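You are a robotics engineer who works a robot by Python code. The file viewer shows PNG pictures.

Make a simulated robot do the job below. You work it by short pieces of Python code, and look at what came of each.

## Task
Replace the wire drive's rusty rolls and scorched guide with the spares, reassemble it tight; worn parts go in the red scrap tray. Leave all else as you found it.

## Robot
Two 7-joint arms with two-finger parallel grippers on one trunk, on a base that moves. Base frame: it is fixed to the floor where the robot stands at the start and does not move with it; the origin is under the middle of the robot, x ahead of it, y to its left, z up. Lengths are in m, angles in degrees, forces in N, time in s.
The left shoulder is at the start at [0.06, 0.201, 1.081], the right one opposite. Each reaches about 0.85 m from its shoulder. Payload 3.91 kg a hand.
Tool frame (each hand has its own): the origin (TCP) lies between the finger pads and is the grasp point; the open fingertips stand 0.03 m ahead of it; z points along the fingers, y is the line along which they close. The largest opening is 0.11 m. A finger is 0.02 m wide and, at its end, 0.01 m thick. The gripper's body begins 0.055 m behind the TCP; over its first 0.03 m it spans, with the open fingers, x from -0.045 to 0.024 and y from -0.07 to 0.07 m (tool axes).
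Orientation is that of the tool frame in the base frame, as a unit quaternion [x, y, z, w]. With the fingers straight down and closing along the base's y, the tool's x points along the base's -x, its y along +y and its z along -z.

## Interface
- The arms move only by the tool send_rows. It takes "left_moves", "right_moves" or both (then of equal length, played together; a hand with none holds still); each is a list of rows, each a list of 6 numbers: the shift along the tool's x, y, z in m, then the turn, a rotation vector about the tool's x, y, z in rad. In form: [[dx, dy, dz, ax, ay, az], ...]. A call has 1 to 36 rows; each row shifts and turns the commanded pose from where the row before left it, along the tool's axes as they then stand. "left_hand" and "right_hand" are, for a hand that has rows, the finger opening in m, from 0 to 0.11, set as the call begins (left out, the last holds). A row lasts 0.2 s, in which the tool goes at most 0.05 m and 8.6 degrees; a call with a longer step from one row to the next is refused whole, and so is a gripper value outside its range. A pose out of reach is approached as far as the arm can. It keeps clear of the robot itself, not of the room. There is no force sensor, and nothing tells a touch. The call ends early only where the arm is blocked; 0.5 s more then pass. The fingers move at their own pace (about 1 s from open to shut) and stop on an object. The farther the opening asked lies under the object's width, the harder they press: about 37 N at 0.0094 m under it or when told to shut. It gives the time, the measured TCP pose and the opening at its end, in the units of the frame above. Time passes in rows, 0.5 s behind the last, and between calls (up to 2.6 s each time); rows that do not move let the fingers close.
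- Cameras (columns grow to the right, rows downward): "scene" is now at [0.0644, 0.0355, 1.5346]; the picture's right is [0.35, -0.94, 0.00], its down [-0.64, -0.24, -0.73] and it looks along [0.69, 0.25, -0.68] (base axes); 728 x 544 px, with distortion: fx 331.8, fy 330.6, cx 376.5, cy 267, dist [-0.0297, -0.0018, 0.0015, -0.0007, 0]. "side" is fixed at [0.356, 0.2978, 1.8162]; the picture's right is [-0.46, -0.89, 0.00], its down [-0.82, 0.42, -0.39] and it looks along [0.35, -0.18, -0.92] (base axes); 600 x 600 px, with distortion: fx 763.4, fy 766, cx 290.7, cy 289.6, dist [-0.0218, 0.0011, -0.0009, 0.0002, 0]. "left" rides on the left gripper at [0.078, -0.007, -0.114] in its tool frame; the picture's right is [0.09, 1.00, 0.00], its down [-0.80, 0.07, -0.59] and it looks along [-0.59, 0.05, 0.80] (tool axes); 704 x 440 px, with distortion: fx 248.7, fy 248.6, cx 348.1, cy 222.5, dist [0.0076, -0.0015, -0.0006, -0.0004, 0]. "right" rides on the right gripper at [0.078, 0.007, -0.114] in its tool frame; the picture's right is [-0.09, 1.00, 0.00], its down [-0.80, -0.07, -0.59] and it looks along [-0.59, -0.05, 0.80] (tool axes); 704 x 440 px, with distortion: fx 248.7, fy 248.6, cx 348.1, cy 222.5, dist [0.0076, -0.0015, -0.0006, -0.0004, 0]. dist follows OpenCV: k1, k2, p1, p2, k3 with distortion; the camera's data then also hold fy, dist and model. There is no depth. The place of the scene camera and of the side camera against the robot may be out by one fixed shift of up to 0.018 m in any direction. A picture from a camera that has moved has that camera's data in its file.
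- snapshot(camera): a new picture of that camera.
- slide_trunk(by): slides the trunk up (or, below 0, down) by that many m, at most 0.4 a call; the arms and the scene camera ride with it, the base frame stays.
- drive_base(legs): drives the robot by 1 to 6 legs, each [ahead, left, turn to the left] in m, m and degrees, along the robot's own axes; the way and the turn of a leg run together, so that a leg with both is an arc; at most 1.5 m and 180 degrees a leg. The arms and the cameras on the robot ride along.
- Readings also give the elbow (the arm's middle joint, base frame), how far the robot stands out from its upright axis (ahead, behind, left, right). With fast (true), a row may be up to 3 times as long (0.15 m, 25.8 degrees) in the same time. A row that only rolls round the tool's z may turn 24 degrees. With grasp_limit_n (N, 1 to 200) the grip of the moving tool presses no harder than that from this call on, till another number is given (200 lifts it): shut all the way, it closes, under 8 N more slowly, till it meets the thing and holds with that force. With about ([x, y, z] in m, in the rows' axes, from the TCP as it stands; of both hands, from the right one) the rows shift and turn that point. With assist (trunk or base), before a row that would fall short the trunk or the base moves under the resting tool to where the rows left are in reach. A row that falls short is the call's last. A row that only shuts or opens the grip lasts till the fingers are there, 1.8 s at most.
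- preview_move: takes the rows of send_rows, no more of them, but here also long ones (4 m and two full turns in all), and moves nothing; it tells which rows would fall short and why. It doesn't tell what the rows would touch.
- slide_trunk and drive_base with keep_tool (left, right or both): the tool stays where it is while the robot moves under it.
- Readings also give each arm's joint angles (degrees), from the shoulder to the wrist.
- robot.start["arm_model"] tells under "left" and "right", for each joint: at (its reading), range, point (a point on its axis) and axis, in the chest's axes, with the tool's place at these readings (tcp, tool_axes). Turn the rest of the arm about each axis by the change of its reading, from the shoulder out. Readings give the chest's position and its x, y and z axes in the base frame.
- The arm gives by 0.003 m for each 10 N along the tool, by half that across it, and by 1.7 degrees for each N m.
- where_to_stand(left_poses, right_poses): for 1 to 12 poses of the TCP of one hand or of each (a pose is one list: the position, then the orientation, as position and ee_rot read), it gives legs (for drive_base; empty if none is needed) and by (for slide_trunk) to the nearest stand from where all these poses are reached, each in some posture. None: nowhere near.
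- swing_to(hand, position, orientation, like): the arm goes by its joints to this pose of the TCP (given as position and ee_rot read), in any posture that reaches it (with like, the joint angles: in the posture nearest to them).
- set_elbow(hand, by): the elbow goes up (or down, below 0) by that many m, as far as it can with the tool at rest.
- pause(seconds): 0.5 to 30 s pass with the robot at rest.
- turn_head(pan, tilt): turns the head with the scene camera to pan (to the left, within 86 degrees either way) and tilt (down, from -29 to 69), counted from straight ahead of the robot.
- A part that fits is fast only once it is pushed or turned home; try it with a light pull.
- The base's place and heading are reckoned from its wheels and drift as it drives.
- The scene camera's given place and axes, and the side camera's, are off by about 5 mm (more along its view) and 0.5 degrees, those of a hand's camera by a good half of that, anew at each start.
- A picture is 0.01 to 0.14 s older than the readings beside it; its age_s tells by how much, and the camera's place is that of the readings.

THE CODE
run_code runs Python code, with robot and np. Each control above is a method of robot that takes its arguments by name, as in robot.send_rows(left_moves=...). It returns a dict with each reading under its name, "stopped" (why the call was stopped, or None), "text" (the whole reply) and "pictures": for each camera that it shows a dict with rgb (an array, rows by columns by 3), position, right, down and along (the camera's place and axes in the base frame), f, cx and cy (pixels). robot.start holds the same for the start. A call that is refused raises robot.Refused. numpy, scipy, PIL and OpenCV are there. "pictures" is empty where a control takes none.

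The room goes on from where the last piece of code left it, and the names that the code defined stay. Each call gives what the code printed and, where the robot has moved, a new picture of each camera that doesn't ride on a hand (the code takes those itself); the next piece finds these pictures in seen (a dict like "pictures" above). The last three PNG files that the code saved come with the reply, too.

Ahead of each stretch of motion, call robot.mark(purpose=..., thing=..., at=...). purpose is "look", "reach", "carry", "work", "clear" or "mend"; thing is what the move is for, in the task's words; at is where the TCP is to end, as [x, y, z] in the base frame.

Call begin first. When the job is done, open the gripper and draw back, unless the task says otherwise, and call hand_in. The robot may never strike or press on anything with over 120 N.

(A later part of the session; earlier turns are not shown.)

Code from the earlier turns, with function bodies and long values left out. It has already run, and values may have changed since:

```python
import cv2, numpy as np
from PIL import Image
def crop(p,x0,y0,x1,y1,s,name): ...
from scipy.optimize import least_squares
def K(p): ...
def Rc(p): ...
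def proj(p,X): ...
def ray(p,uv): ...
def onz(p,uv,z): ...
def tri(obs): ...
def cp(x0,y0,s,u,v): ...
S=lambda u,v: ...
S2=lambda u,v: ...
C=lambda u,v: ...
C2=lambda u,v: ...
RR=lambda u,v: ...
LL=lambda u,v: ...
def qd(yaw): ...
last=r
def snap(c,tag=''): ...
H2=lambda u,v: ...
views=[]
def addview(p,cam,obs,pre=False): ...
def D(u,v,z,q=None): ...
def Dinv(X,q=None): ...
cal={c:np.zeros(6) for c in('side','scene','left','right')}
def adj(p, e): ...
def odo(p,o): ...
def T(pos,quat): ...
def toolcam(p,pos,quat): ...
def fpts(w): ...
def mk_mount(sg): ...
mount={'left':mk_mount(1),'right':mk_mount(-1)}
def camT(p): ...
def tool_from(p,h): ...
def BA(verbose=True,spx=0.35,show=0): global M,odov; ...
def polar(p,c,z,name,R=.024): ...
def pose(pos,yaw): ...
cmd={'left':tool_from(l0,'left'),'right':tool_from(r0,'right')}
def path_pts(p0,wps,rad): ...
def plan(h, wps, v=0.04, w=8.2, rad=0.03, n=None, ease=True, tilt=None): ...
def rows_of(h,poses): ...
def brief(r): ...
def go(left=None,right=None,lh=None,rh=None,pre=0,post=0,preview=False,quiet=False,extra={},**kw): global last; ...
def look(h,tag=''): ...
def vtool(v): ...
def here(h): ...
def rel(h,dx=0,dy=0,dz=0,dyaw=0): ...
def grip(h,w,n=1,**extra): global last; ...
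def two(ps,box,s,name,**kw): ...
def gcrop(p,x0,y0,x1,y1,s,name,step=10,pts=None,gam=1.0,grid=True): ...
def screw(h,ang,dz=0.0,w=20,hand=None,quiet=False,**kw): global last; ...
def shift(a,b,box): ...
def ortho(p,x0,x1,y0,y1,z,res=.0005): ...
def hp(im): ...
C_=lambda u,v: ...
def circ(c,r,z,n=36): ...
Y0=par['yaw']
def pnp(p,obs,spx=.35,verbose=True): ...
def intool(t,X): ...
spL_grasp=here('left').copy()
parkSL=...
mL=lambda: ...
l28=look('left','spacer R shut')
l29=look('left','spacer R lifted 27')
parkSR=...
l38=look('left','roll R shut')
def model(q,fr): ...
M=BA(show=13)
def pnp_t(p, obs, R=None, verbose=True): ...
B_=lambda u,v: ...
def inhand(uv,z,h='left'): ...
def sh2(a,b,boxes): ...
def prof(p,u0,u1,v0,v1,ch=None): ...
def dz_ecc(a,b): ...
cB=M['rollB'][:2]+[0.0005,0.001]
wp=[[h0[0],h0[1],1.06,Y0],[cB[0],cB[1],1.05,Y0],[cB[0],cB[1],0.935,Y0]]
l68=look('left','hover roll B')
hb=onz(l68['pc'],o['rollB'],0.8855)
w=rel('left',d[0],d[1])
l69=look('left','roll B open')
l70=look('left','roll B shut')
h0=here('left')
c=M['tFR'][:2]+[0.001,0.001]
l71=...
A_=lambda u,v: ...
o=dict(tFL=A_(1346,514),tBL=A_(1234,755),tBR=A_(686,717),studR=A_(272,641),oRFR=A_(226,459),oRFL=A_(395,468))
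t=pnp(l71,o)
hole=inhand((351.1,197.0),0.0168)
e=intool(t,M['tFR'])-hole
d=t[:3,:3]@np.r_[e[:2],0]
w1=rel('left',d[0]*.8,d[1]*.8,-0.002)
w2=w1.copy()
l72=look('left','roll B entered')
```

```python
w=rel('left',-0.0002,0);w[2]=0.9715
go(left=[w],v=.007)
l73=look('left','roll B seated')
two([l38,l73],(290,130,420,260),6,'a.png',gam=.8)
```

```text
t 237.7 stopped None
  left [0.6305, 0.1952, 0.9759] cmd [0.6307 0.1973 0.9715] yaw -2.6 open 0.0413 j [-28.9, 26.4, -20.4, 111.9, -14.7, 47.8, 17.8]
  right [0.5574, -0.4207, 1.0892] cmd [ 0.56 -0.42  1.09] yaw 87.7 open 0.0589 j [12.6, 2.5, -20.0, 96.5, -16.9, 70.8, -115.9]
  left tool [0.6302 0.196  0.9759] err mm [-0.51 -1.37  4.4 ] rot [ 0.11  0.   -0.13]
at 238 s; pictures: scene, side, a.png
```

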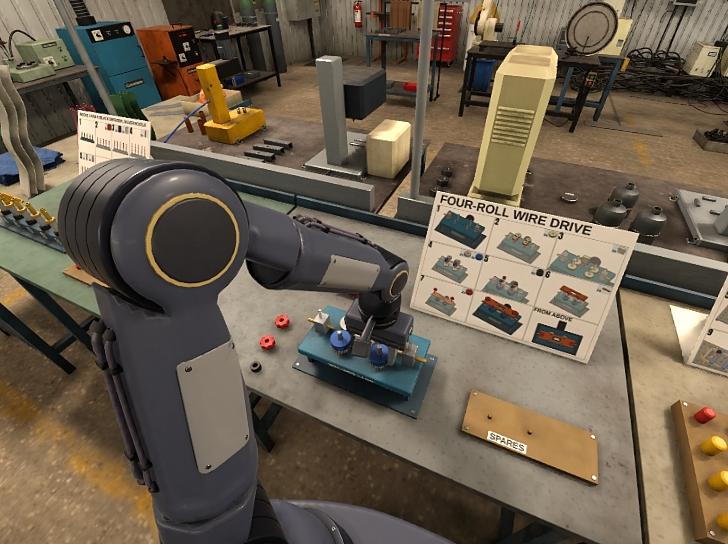

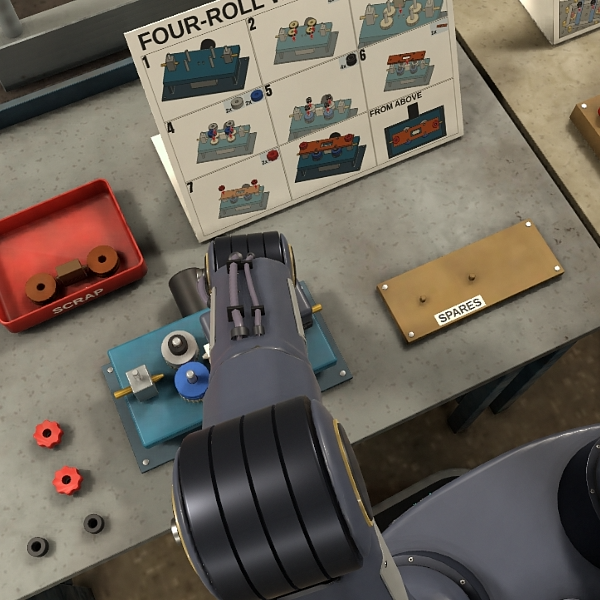

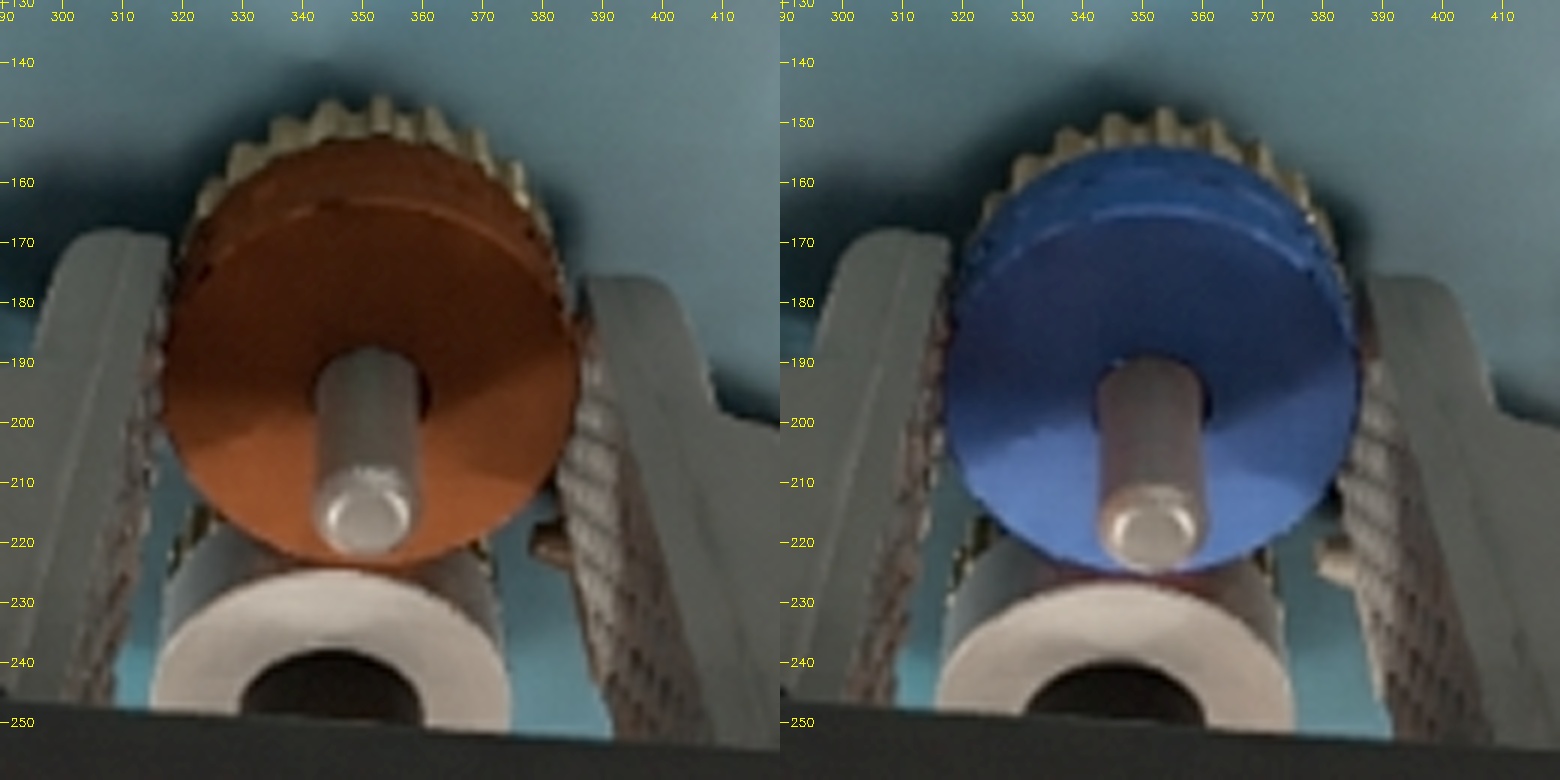

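```python
def blob(p,uv,r=14,dark=True):
    x,y=int(round(uv[0])),int(round(uv[1]));return gcrop(p,x-r,y-r,x+r,y+r,14,None,step=5,gam=.6)
sd=seen['side'];sv=views[0]['pc']
Image.fromarray(np.hstack([blob(sd,u) for u in((37,547),(93,523),(47,433),(66,480))])).save('b.png')
for u in((36.7,547),(92.7,523)): print(onz(sv,u,0.872))
robot.mark(purpose="clear",thing="second spare roll, seated on its pin",at=[*here('left')[:2],1.05])
go(left=[rel('left',dz=0.0036)],v=.004,quiet=True)
grip('left',0.051)
h0=here('left');s=parkSR
robot.mark(purpose="reach",thing="right spacer on the table",at=[s[0],s[1],0.8903])
go(left=[[h0[0],h0[1],1.02,Y0]],ease=False,quiet=True,v=.03)
r=go(left=[[h0[0],h0[1]+.01,1.06,Y0],[s[0],s[1],1.045,Y0],[s[0],s[1],0.916,Y0]],rad=[.025,.07],lh=0.037)
l74=look('left','hover spacer R table')
gcrop(l74,290,120,420,250,8,'a.png',gam=.7)
```

```text
[0.5586 0.5278 0.872 ]
[0.554  0.4588 0.872 ]
t 239.1 stopped None
  left [0.6309, 0.1967, 0.9763] cmd [0.6307 0.1973 0.9751] yaw -2.6 open 0.0511 j [-29.1, 26.3, -20.5, 111.8, -14.8, 48.1, 17.9]
  right [0.5578, -0.4213, 1.0882] cmd [ 0.56 -0.42  1.09] yaw 87.7 open 0.0589 j [12.6, 2.5, -20.0, 96.5, -16.9, 70.8, -115.9]
t 243.7 stopped None
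  left [0.5602, 0.5308, 0.9169] cmd [0.56  0.53  0.916] yaw -2.6 open 0.0374 j [13.8, 24.8, -37.0, 103.8, 1.5, 40.8, -50.0]
  right [0.5582, -0.4203, 1.0883] cmd [ 0.56 -0.42  1.09] yaw 87.7 open 0.0589 j [12.6, 2.5, -20.0, 96.5, -16.9, 70.8, -115.9]
  left tool [0.5593 0.5286 0.9172] err mm [-0.71 -1.39  1.22] rot [ 0.2  -0.23 -0.09]
at 244 s; pictures: scene, side, b.png, a.png
```

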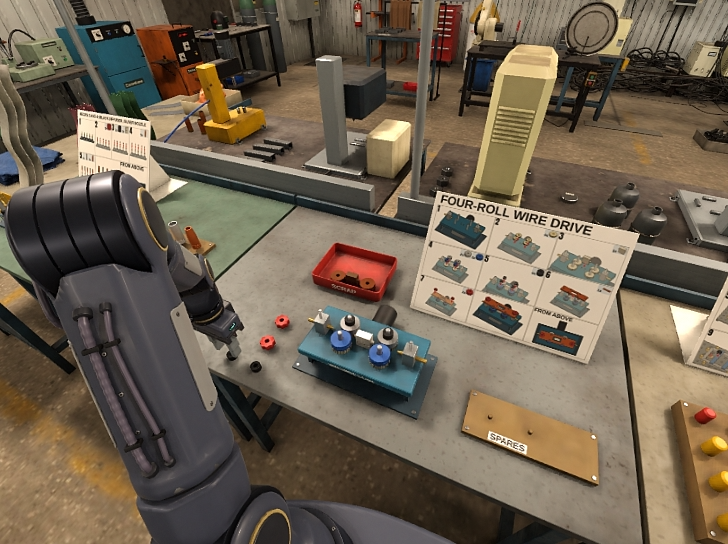

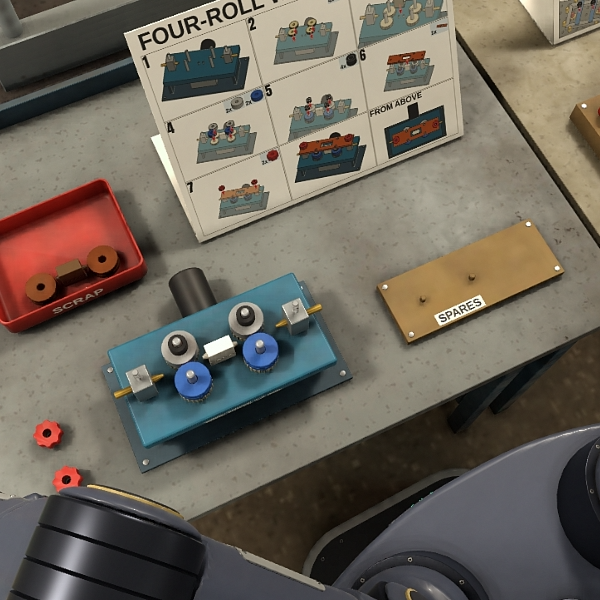

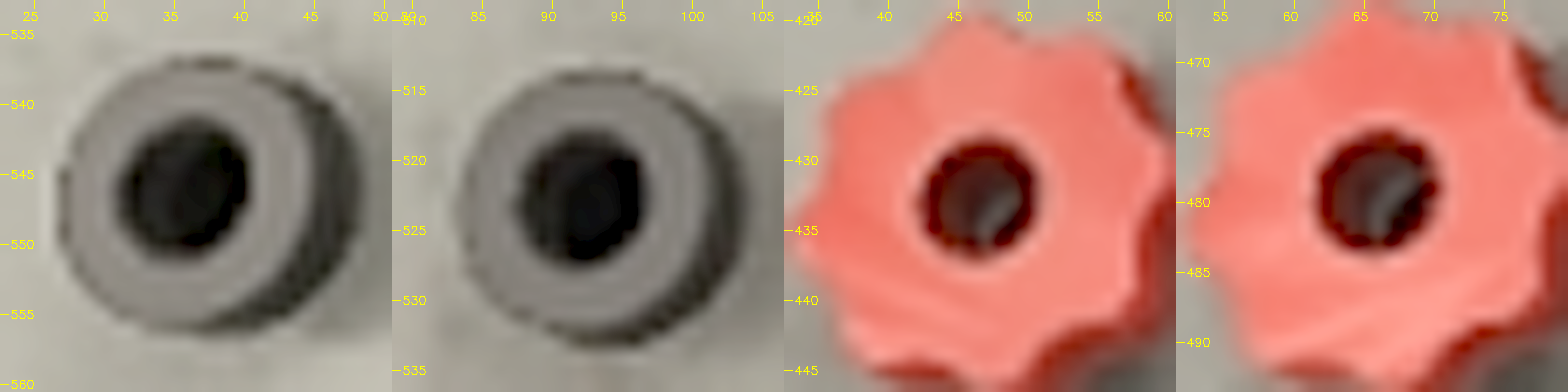

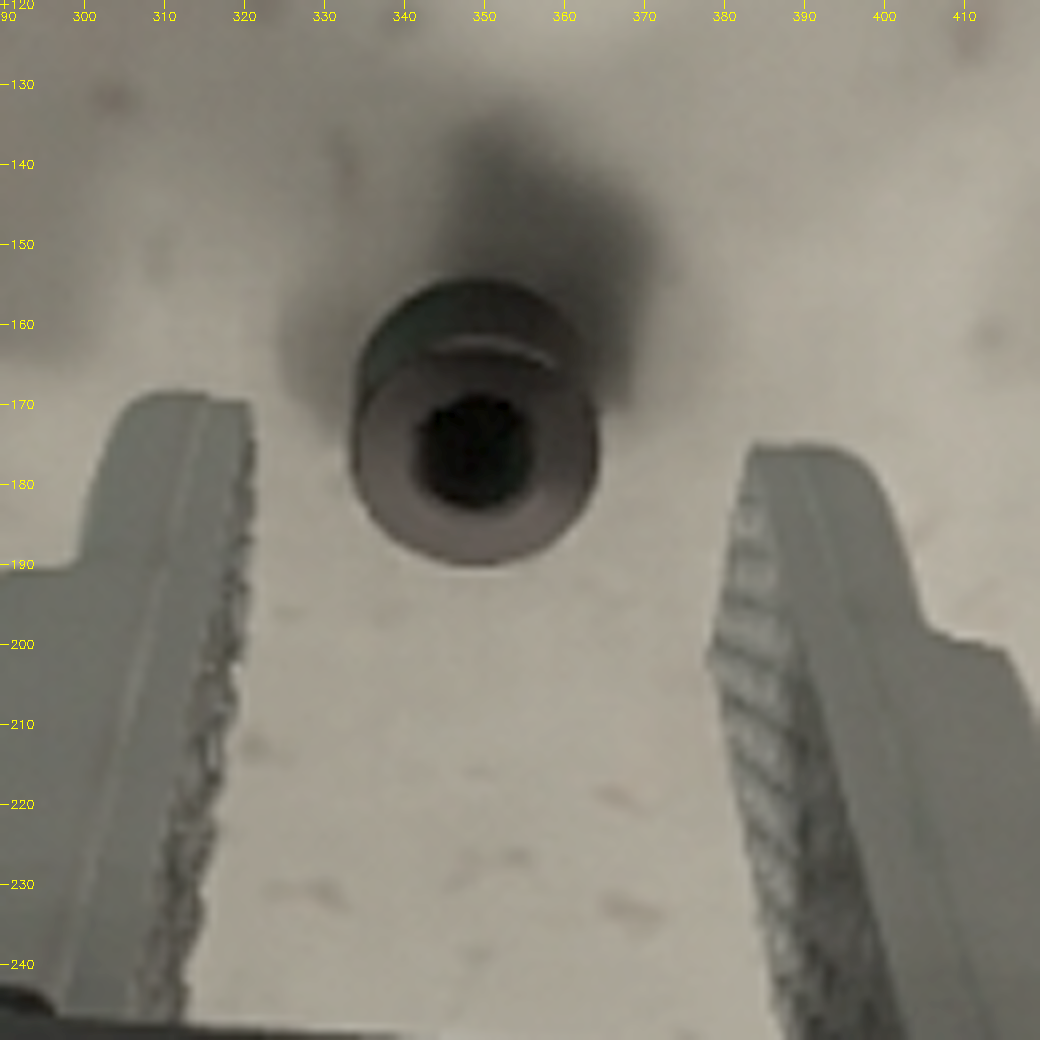

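```python
e=inhand((348.9,176.5),0.917-0.872);print(e)
d=cmd['left'][:3,:3]@np.r_[e[:2]-[0,-.0002],0]
w=rel('left',d[0],d[1]);w[2]=0.8900
go(left=[w],v=.012,quiet=True)
l75=look('left','spacer R table open')
grip('left',0.0)
l76=look('left','spacer R table shut')
h0=here('left');c=M['tFR'][:2]+[0.0008,0.0018]
robot.mark(purpose="carry",thing="right spacer, onto the right front pin",at=[c[0],c[1],0.990])
if 0.018<last['left_opening']<0.023:
    go(left=[[h0[0],h0[1],1.06,Y0],[c[0],c[1],1.065,Y0],[c[0],c[1],1.017,Y0]],rad=[.06,.02],quiet=True)
    l77=look('left','spacer R hover pin R')
    gcrop(l77,210,90,510,270,5,'a.png',pts=proj(l77['pc'],list(M.values())),gam=.9)
    two([l76,l77,l29],(326,160,378,216),10,'b.png',gam=.6,step=5)
```

```text
[-0.0005 -0.0013  0.045 ]
  left tool [0.5602 0.5271 0.8908] err mm [-0.3  -1.77  0.76] rot [ 0.18 -0.18 -0.06]
t 245.7 stopped None
  left [0.5613, 0.528, 0.8917] cmd [0.5605 0.5289 0.89  ] yaw -2.6 open 0.0206 j [16.3, 28.3, -35.1, 104.3, 3.5, 36.9, -51.2]
  right [0.5582, -0.4203, 1.0883] cmd [ 0.56 -0.42  1.09] yaw 87.7 open 0.0589 j [12.6, 2.5, -20.0, 96.5, -16.9, 70.8, -115.9]
  left tool [0.56   0.5275 0.8924] err mm [-0.49 -1.34  2.39] rot [ 0.15 -0.13 -0.07]
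  left tool [0.6303 0.1942 1.0187] err mm [-0.07 -3.03  1.74] rot [ 0.22 -0.09  0.07]
at 249 s; pictures: scene, side, a.png, b.png
```

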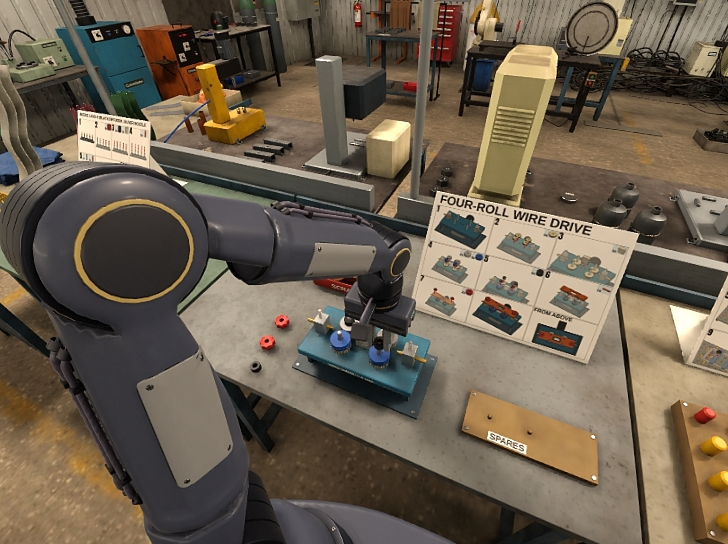

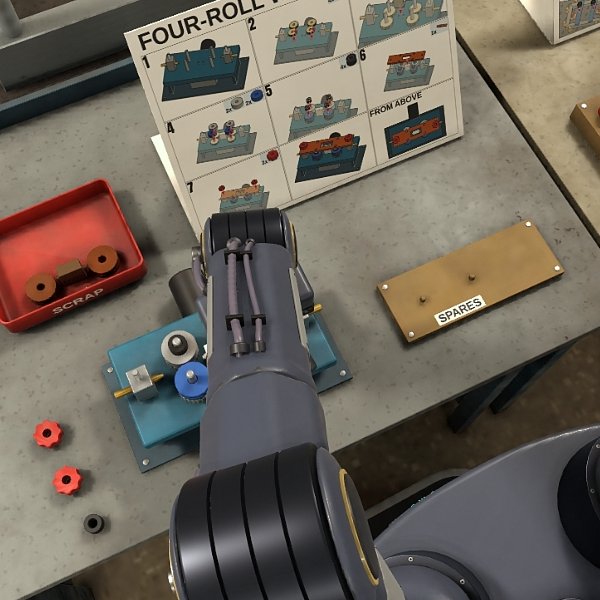

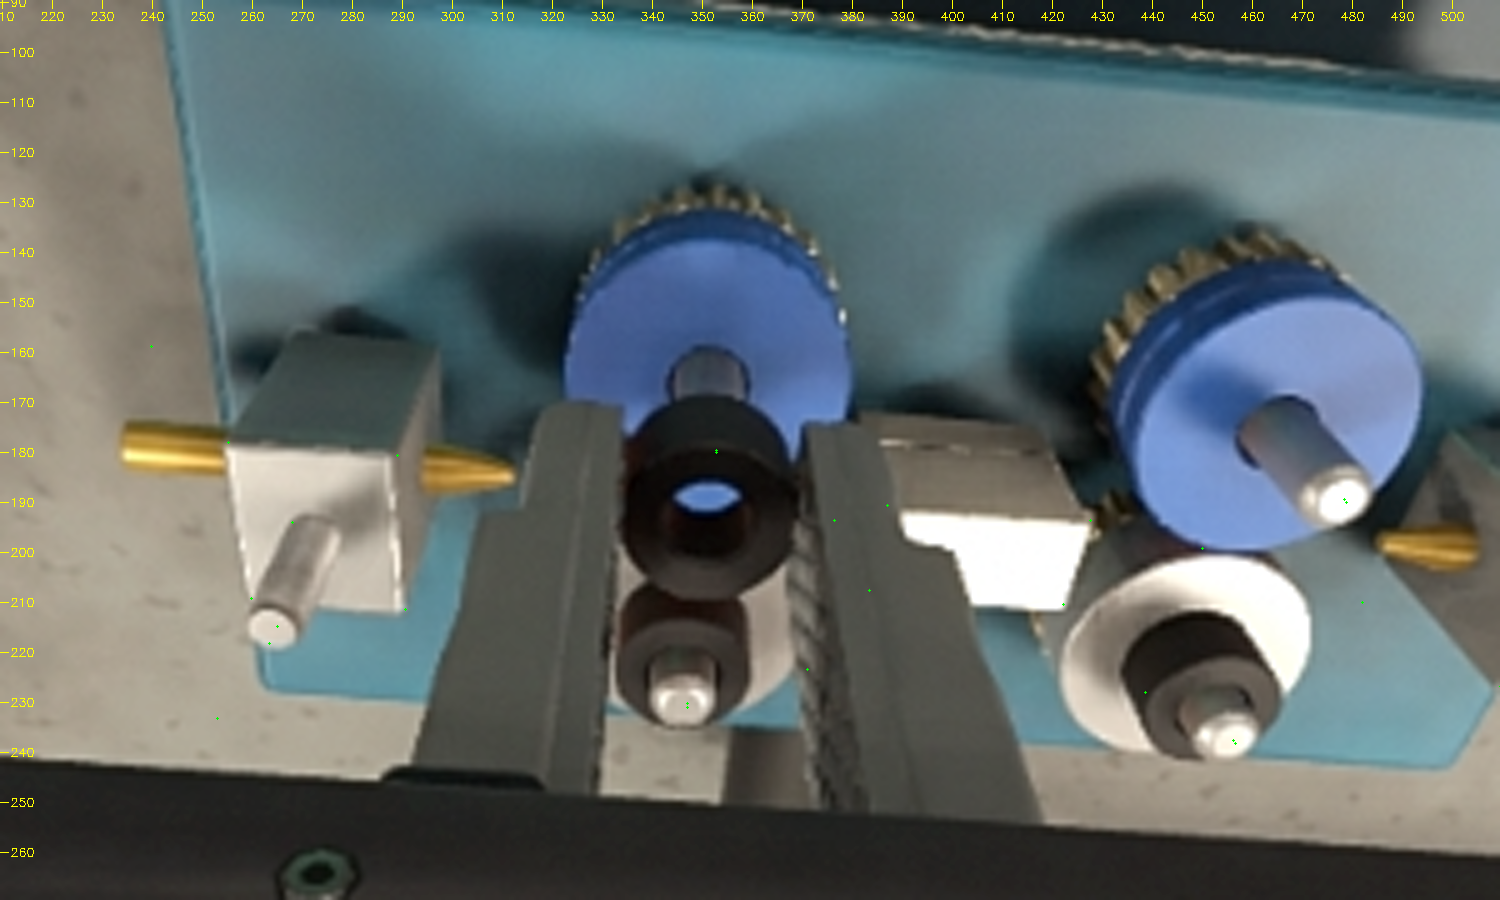

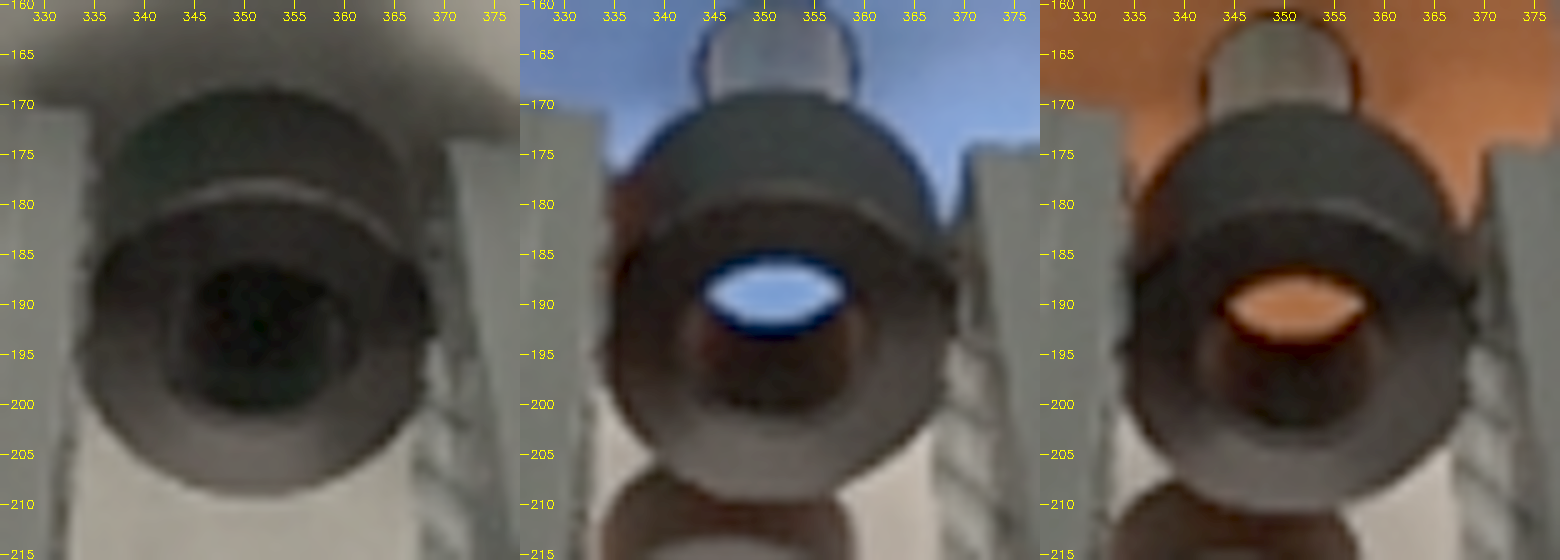

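```python
def fitcirc(pts,r,z,h='left'):
    m=adj(mount[h],cal[h]);Q=np.array([onz(m,u,z) for u in pts])
    s=least_squares(lambda c:np.linalg.norm(Q[:,:2]-c[:2],axis=1)-c[2],[0,0,r]);return s.x
print(fitcirc([(351.8,178.7),(350.4,209.6),(333.6,193.5),(368.8,194.8)],.0105,.0195))
A_=lambda u,v:cp(210,90,5,u,v)
o=dict(tFL=A_(1341,499),tBL=A_(1229,738),tBR=A_(682,703),studR=A_(273,628),oRFR=A_(224,445),oRFL=A_(394,455),oRBL=A_(404,612))
t=pnp(l77,o)
hole=inhand((351.1,194.7),0.0195);print('hole',hole,'pin',intool(t,M['tFR']))
e=intool(t,M['tFR'])-hole;d=t[:3,:3]@np.r_[e[:2],0];print(d)
w1=rel('left',d[0]*.9,d[1]*.7,-0.002);w2=w1.copy();w2[2]=1.006
r=go(left=[w1,w2],v=.004,rad=.001)
l78=look('left','spacer R entered')
lag=(r['left_position'][2]+l78['tool'][2,3])/2-w2[2];print('lag',lag)
if lag<0.0028:
    w=here('left');w[2]=0.9875
    go(left=[w],v=.007)
    l79=look('left','spacer R seated')
    two([l28,l79],(290,130,420,260),6,'a.png',gam=.7)
else: two([l77,l78],(290,130,420,260),6,'a.png',gam=.7)
```

```text
[-0.0001 -0.0001  0.0106]
pnp rms 0.26 tool [0.6302 0.1946 1.0188] -cmd mm [-0.22 -2.6   1.79] rot [ 0.3  -0.1   0.01]
hole [ 0.     -0.0002  0.0195] pin [0.0007 0.0006 0.0382]
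[-0.0006  0.0008  0.    ]
t 251.3 stopped None
  left [0.6299, 0.1956, 1.0073] cmd [0.6298 0.1977 1.006 ] yaw -2.6 open 0.0206 j [-30.7, 22.6, -20.3, 110.0, -15.2, 53.4, 18.4]
  right [0.5576, -0.4209, 1.0884] cmd [ 0.56 -0.42  1.09] yaw 87.7 open 0.0589 j [12.6, 2.5, -20.0, 96.6, -16.9, 70.8, -115.9]
  left tool [0.6291 0.1946 1.0065] err mm [-0.68 -3.1   0.54] rot [ 0.22 -0.1  -0.01]
lag 0.0009221893448358998
t 252.3 stopped None
  left [0.6301, 0.196, 0.9919] cmd [0.6298 0.1977 0.9875] yaw -2.6 open 0.0206 j [-29.8, 24.2, -20.3, 111.2, -15.1, 50.4, 18.2]
  right [0.5571, -0.4212, 1.0885] cmd [ 0.56 -0.42  1.09] yaw 87.7 open 0.0589 j [12.6, 2.5, -20.0, 96.6, -16.9, 70.7, -116.0]
  left tool [0.6294 0.1965 0.9925] err mm [-0.4  -1.24  4.97] rot [ 0.14 -0.34 -0.09]
at 252 s; pictures: scene, side, a.png
```

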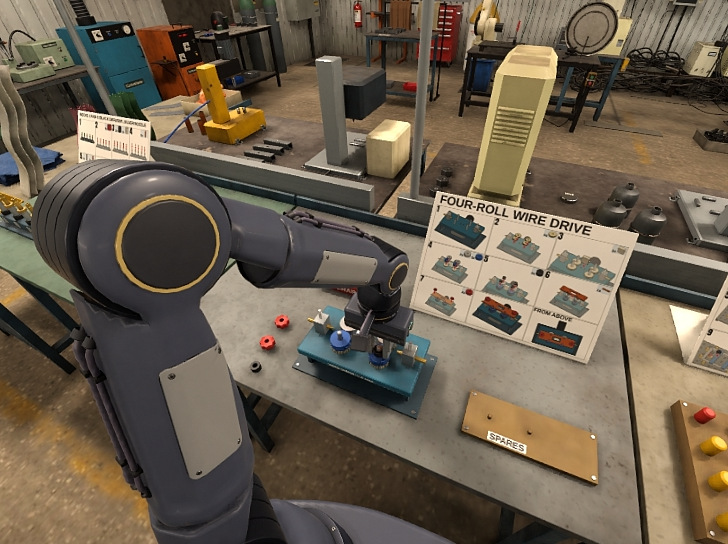

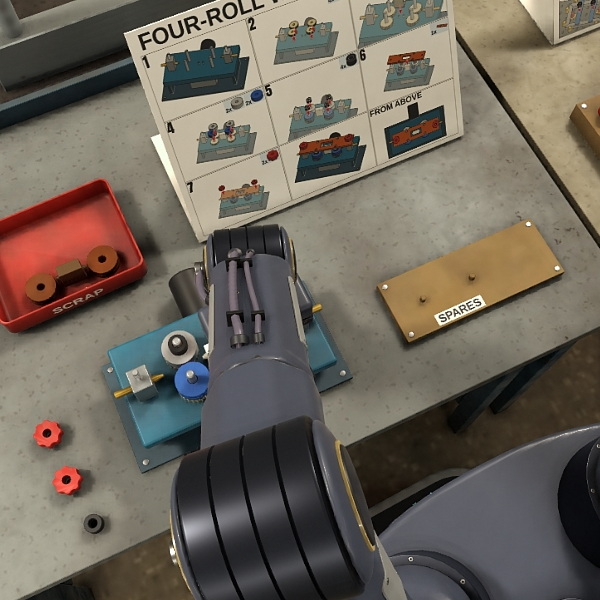

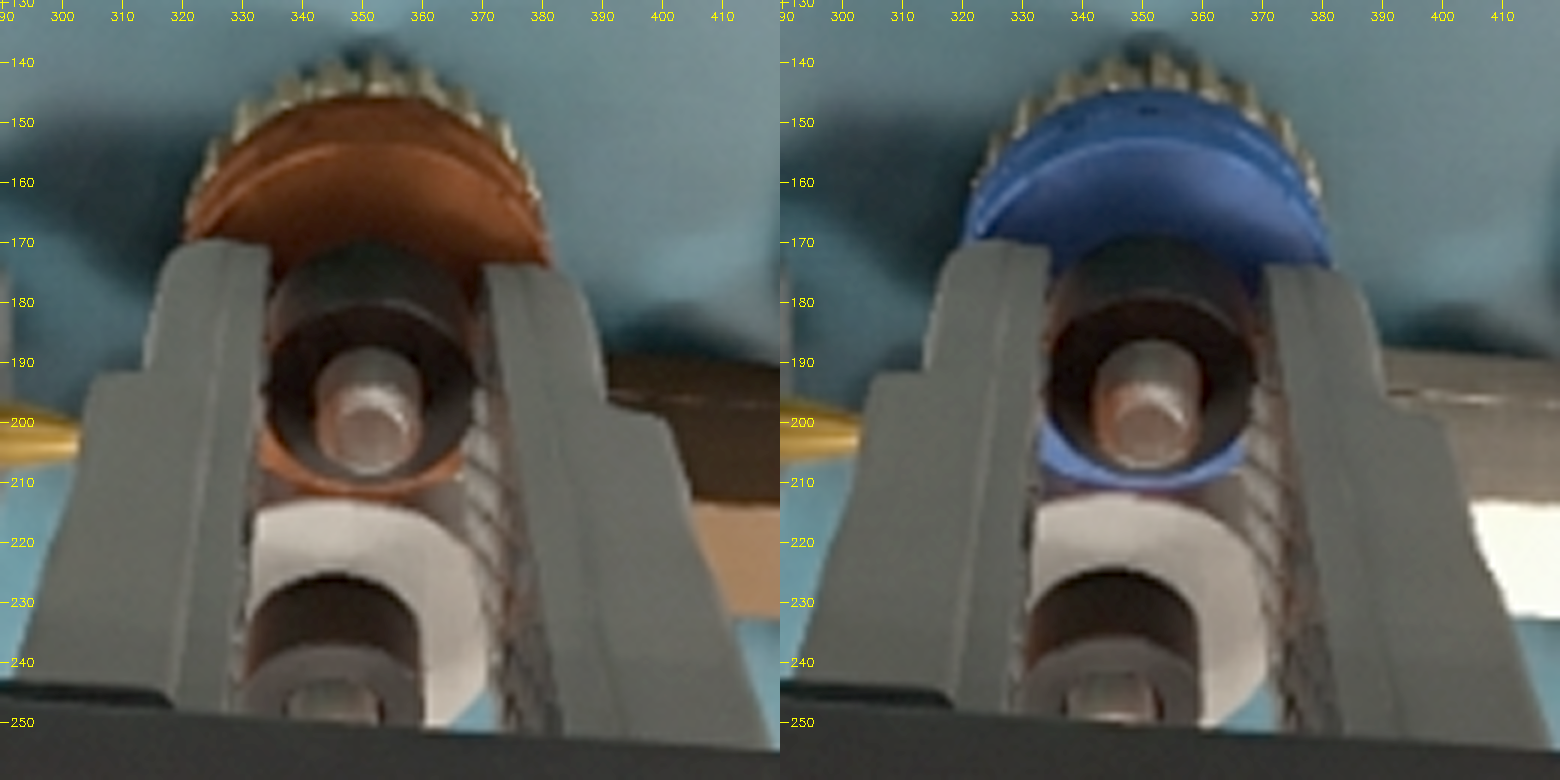

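```python
robot.mark(purpose="clear",thing="right spacer, seated on its pin",at=[*here('left')[:2],1.05])
go(left=[rel('left',dz=0.003)],v=.004,quiet=True)
grip('left',0.037)
h0=here('left');s=parkSL+[0,-0.0003,0,0]
robot.mark(purpose="reach",thing="left spacer on the table",at=[s[0],s[1],0.890])
r=go(left=[[h0[0],h0[1],1.06,Y0],[s[0],s[1],1.045,Y0],[s[0],s[1],0.916,Y0]],rad=[.03,.06])
l80=look('left','hover spacer L table')
gcrop(l80,290,120,420,250,8,'a.png',gam=.7)
```

```text
t 253.7 stopped None
  left [0.6298, 0.1956, 0.9913] cmd [0.6298 0.1977 0.9905] yaw -2.6 open 0.0367 j [-29.7, 24.1, -20.4, 111.3, -15.2, 50.5, 18.2]
  right [0.5575, -0.4208, 1.0886] cmd [ 0.56 -0.42  1.09] yaw 87.7 open 0.0589 j [12.6, 2.5, -20.0, 96.6, -16.9, 70.8, -115.9]
t 257.4 stopped None
  left [0.5559, 0.4593, 0.9166] cmd [0.555  0.4597 0.916 ] yaw -2.6 open 0.0367 j [3.4, 20.9, -37.5, 114.7, -5.3, 35.7, -36.5]
  right [0.5569, -0.4215, 1.0873] cmd [ 0.56 -0.42  1.09] yaw 87.7 open 0.0589 j [12.6, 2.6, -20.0, 96.5, -16.9, 70.7, -115.9]
  left tool [0.5557 0.4569 0.9183] err mm [ 0.71 -2.77  2.33] rot [ 0.16 -0.23 -0.16]
at 257 s; pictures: scene, side, a.png
```

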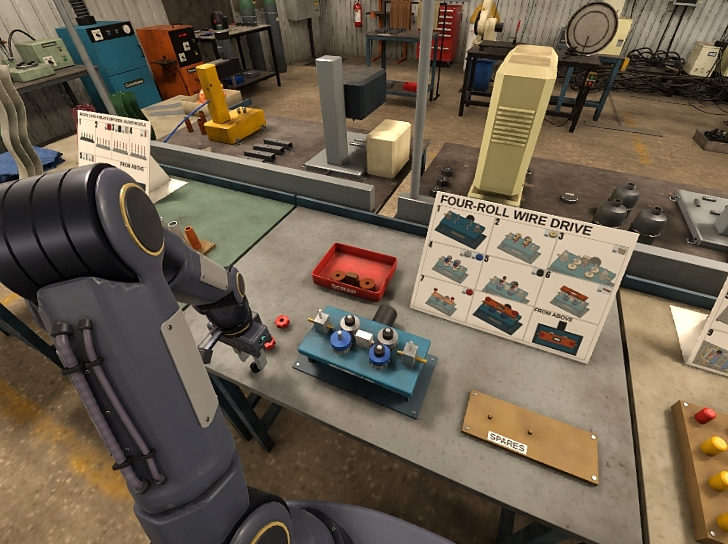

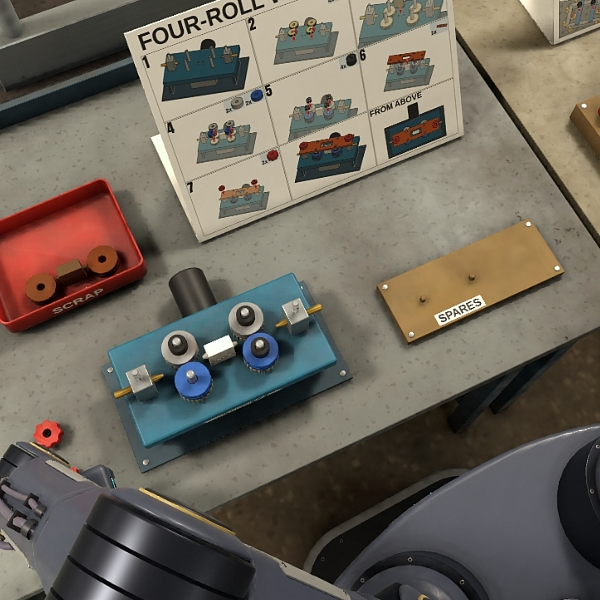

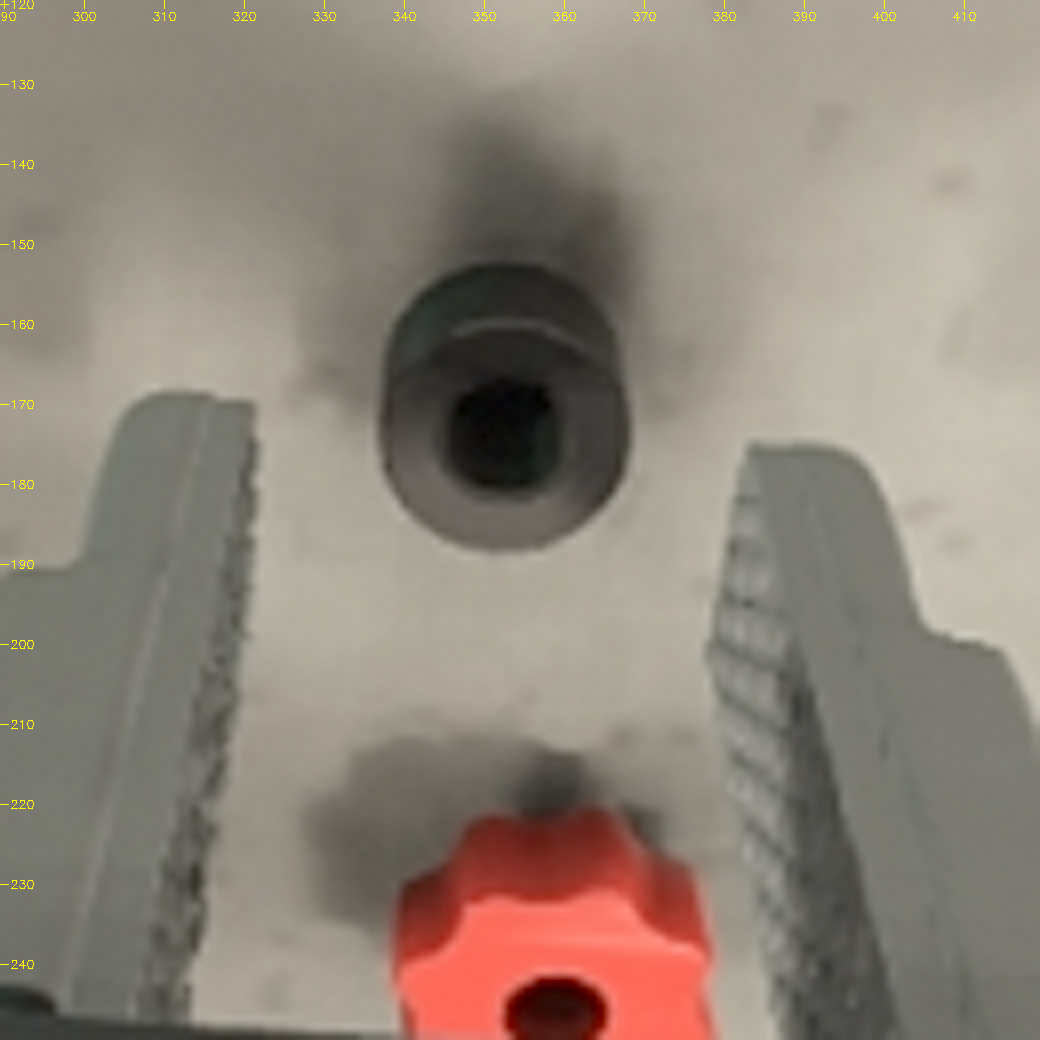

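```python
import inspect
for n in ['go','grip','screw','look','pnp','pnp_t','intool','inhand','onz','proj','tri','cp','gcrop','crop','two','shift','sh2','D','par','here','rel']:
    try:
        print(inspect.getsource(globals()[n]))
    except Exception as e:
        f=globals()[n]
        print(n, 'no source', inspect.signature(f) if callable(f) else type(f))
print({k:np.round(v,4).tolist() for k,v in M.items()})
print(here('left'),here('right'))
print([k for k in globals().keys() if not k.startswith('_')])
```

```text
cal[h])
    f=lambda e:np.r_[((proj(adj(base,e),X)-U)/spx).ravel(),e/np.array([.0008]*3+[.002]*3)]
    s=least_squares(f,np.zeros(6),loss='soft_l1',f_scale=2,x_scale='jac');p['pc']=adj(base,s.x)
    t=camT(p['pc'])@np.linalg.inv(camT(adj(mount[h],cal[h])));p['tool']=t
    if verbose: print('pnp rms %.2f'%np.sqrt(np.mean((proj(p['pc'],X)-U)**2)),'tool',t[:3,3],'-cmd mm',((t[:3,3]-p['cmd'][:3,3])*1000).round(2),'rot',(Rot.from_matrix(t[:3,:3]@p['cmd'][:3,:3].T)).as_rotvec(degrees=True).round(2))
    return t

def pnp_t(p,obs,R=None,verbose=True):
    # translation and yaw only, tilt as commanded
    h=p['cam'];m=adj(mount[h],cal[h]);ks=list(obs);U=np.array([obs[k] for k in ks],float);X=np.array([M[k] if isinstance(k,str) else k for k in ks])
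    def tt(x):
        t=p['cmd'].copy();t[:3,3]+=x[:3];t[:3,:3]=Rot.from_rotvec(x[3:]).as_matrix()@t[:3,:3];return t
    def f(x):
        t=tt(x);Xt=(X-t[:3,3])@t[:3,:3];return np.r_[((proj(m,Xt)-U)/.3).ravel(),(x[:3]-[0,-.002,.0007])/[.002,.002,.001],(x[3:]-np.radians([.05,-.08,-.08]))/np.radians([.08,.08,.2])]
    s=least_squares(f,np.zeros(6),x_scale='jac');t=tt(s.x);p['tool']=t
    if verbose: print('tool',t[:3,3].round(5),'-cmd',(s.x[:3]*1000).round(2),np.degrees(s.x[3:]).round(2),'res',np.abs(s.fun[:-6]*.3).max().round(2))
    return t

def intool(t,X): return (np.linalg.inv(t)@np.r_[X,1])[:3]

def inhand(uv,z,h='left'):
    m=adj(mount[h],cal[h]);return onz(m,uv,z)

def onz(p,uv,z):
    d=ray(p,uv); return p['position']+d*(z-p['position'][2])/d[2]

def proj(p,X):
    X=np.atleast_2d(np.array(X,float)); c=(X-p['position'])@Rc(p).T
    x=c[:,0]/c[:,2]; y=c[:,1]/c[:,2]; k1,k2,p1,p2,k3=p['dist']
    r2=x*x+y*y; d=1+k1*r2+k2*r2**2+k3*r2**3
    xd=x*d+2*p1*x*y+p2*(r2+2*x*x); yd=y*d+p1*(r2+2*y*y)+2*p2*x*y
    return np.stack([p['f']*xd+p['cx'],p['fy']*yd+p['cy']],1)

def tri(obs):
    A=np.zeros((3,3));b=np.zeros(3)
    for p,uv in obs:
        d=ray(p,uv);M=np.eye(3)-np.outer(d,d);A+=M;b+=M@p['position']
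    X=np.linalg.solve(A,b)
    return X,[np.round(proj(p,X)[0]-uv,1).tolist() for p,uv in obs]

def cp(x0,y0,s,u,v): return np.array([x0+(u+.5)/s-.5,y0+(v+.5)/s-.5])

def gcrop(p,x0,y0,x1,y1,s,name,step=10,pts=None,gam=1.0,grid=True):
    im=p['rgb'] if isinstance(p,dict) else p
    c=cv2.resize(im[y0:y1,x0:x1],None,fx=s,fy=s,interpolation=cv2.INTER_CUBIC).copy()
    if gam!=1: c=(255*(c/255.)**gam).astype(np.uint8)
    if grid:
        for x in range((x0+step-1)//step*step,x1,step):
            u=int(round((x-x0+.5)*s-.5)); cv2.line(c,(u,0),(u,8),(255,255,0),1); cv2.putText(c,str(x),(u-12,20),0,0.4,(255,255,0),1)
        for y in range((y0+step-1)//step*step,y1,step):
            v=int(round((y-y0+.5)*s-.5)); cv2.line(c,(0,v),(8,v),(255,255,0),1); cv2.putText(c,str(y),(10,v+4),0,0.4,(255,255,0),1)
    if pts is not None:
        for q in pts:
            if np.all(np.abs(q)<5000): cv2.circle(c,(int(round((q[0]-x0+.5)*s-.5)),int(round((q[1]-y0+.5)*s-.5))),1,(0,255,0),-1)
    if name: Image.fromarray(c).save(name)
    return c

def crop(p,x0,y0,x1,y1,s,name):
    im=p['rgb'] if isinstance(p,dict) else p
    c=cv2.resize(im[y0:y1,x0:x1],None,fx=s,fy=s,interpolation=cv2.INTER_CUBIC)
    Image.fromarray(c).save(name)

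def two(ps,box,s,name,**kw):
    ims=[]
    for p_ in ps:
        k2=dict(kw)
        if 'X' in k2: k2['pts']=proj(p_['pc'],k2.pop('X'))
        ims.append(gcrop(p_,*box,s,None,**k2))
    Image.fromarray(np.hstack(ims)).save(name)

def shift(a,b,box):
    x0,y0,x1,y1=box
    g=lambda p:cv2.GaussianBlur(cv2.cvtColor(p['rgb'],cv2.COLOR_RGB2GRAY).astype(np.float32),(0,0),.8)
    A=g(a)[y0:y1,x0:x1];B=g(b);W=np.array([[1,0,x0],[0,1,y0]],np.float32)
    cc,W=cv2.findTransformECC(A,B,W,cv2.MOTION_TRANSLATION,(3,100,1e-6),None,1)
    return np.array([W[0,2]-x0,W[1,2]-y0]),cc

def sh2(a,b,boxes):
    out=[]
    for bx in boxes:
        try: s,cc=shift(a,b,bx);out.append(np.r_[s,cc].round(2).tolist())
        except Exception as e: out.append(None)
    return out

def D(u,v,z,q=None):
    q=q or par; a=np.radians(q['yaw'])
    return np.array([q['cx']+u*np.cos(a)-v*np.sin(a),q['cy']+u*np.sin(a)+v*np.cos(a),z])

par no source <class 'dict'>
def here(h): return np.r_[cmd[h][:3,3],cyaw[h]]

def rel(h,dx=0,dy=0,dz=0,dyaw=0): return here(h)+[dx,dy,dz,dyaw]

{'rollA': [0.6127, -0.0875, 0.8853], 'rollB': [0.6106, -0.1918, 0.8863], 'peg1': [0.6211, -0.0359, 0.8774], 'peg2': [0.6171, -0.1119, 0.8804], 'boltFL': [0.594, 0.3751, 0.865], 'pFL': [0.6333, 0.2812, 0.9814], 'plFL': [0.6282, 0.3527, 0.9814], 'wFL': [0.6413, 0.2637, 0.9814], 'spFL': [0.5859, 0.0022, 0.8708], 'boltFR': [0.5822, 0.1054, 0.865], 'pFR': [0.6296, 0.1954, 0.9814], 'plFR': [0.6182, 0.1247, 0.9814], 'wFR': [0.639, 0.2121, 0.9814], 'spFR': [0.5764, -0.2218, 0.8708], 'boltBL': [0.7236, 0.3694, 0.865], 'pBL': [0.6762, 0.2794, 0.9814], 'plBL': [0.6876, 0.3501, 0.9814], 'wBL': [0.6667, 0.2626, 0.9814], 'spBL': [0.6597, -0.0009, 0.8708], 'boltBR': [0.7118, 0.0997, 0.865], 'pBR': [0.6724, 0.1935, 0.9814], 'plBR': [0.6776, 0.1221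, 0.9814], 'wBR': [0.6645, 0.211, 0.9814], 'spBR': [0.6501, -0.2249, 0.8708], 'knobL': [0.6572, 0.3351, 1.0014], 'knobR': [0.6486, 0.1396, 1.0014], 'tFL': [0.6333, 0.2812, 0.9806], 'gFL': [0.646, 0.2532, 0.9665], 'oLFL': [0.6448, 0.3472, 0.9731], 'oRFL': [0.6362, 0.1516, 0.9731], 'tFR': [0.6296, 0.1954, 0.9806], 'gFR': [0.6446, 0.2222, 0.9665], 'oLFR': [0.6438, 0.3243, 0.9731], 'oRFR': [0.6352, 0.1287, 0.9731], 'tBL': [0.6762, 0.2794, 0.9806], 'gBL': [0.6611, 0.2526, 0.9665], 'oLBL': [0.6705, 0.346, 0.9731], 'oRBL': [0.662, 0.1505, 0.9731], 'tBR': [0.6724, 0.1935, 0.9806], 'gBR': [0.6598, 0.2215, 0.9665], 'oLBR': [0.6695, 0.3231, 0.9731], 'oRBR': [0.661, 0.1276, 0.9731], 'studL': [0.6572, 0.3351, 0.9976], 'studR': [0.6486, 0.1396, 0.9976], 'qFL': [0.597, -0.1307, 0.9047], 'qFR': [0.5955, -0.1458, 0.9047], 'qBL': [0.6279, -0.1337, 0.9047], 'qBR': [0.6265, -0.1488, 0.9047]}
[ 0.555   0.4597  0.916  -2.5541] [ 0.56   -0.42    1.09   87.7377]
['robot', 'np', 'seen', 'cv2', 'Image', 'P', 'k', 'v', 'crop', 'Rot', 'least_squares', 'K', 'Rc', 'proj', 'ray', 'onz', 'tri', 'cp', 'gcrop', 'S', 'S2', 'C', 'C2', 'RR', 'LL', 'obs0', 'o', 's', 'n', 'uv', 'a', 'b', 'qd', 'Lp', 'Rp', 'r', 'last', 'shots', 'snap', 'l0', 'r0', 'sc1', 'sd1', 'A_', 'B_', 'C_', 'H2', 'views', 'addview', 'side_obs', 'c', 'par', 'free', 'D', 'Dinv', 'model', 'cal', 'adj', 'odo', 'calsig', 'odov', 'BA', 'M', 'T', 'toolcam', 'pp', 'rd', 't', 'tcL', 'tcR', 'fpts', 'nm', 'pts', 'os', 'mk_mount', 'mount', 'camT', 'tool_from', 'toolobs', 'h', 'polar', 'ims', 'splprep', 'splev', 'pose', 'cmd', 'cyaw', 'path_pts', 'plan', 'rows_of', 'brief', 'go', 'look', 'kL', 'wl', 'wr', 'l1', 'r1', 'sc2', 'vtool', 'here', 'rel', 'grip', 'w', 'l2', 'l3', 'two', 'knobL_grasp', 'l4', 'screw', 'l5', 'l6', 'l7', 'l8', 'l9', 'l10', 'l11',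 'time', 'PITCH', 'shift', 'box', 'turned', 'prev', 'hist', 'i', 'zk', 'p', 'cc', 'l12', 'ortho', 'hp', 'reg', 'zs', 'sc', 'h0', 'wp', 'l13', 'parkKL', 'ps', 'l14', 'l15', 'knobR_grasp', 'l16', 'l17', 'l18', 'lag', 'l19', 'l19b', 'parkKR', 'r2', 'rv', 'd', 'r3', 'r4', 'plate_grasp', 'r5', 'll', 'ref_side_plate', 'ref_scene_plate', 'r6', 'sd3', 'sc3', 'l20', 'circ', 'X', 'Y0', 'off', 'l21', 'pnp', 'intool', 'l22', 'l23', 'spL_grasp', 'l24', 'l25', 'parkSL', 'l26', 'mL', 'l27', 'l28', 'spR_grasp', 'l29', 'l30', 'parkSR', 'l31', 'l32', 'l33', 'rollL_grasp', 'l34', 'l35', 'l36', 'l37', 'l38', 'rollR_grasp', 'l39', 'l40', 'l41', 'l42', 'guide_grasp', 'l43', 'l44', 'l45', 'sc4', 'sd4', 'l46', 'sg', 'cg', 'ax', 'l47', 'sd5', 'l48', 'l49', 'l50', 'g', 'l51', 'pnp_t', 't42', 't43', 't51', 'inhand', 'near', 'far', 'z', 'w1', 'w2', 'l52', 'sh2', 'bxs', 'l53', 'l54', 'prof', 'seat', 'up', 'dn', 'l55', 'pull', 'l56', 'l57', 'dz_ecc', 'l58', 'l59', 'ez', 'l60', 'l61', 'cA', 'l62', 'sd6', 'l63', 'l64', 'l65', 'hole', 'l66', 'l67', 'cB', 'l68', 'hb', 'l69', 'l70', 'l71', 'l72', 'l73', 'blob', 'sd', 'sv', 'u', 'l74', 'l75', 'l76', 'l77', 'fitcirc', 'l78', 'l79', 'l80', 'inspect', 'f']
at 257 s; pictures: none, as the robot has not moved
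```

```python
gcrop(l80,270,110,430,260,5,'a.png',pts=[(352.6,174.4)])
print(spL_grasp,parkSL,parkSR)
```

```text
[ 0.6338  0.2844  0.99   -2.5541] [ 0.555   0.46    0.8905 -2.5541] [ 0.56    0.53    0.8903 -2.5541]
at 257 s; pictures: a.png
```

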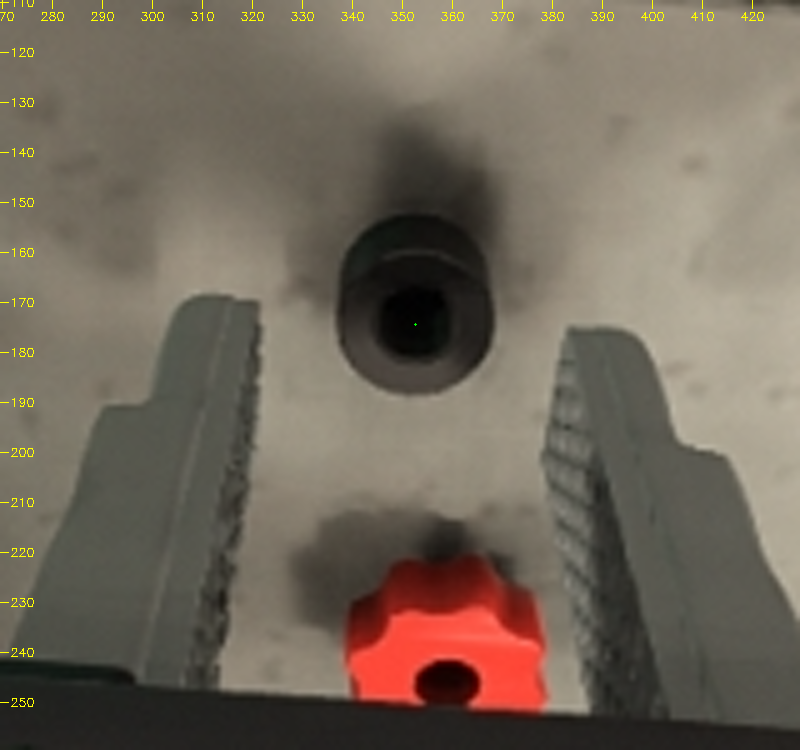

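```python
e=inhand((352.6,174.4),0.9172-0.872); d=cmd['left'][:3,:3]@np.r_[e[:2]-[0,-.0002],0]
print(e,d)
w=rel('left',d[0],d[1],0); w[2]=0.890
robot.mark(purpose='reach',thing='left spacer',at=w[:3].tolist())
go(left=[w],v=0.015)
grip('left',0.0)
l81=look('left','l81')
gcrop(l81,290,140,410,250,7,'a.png',pts=[(351.1,194.7)])
```

```text
[0.0011 0.0011 0.0452] [-0.0011  0.0013  0.    ]
t 258.6 stopped None
  left [0.5551, 0.4604, 0.8912] cmd [0.5539 0.461  0.89  ] yaw -2.6 open 0.0367 j [7.6, 24.9, -35.2, 115.1, -2.7, 31.1, -39.1]
  right [0.5569, -0.4214, 1.0873] cmd [ 0.56 -0.42  1.09] yaw 87.7 open 0.0589 j [12.6, 2.6, -20.0, 96.6, -16.9, 70.7, -115.9]
t 259.4 stopped None
  left [0.5544, 0.4597, 0.8908] cmd [0.5539 0.461  0.89  ] yaw -2.6 open 0.0209 j [7.4, 24.9, -35.3, 115.2, -2.8, 31.2, -38.9]
  right [0.5569, -0.4214, 1.0873] cmd [ 0.56 -0.42  1.09] yaw 87.7 open 0.0589 j [12.6, 2.6, -20.0, 96.6, -16.9, 70.7, -115.9]
  left tool [0.5543 0.4597 0.892 ] err mm [ 0.4  -1.3   2.03] rot [ 0.11 -0.09  0.05]
at 259 s; pictures: scene, side, a.png
```

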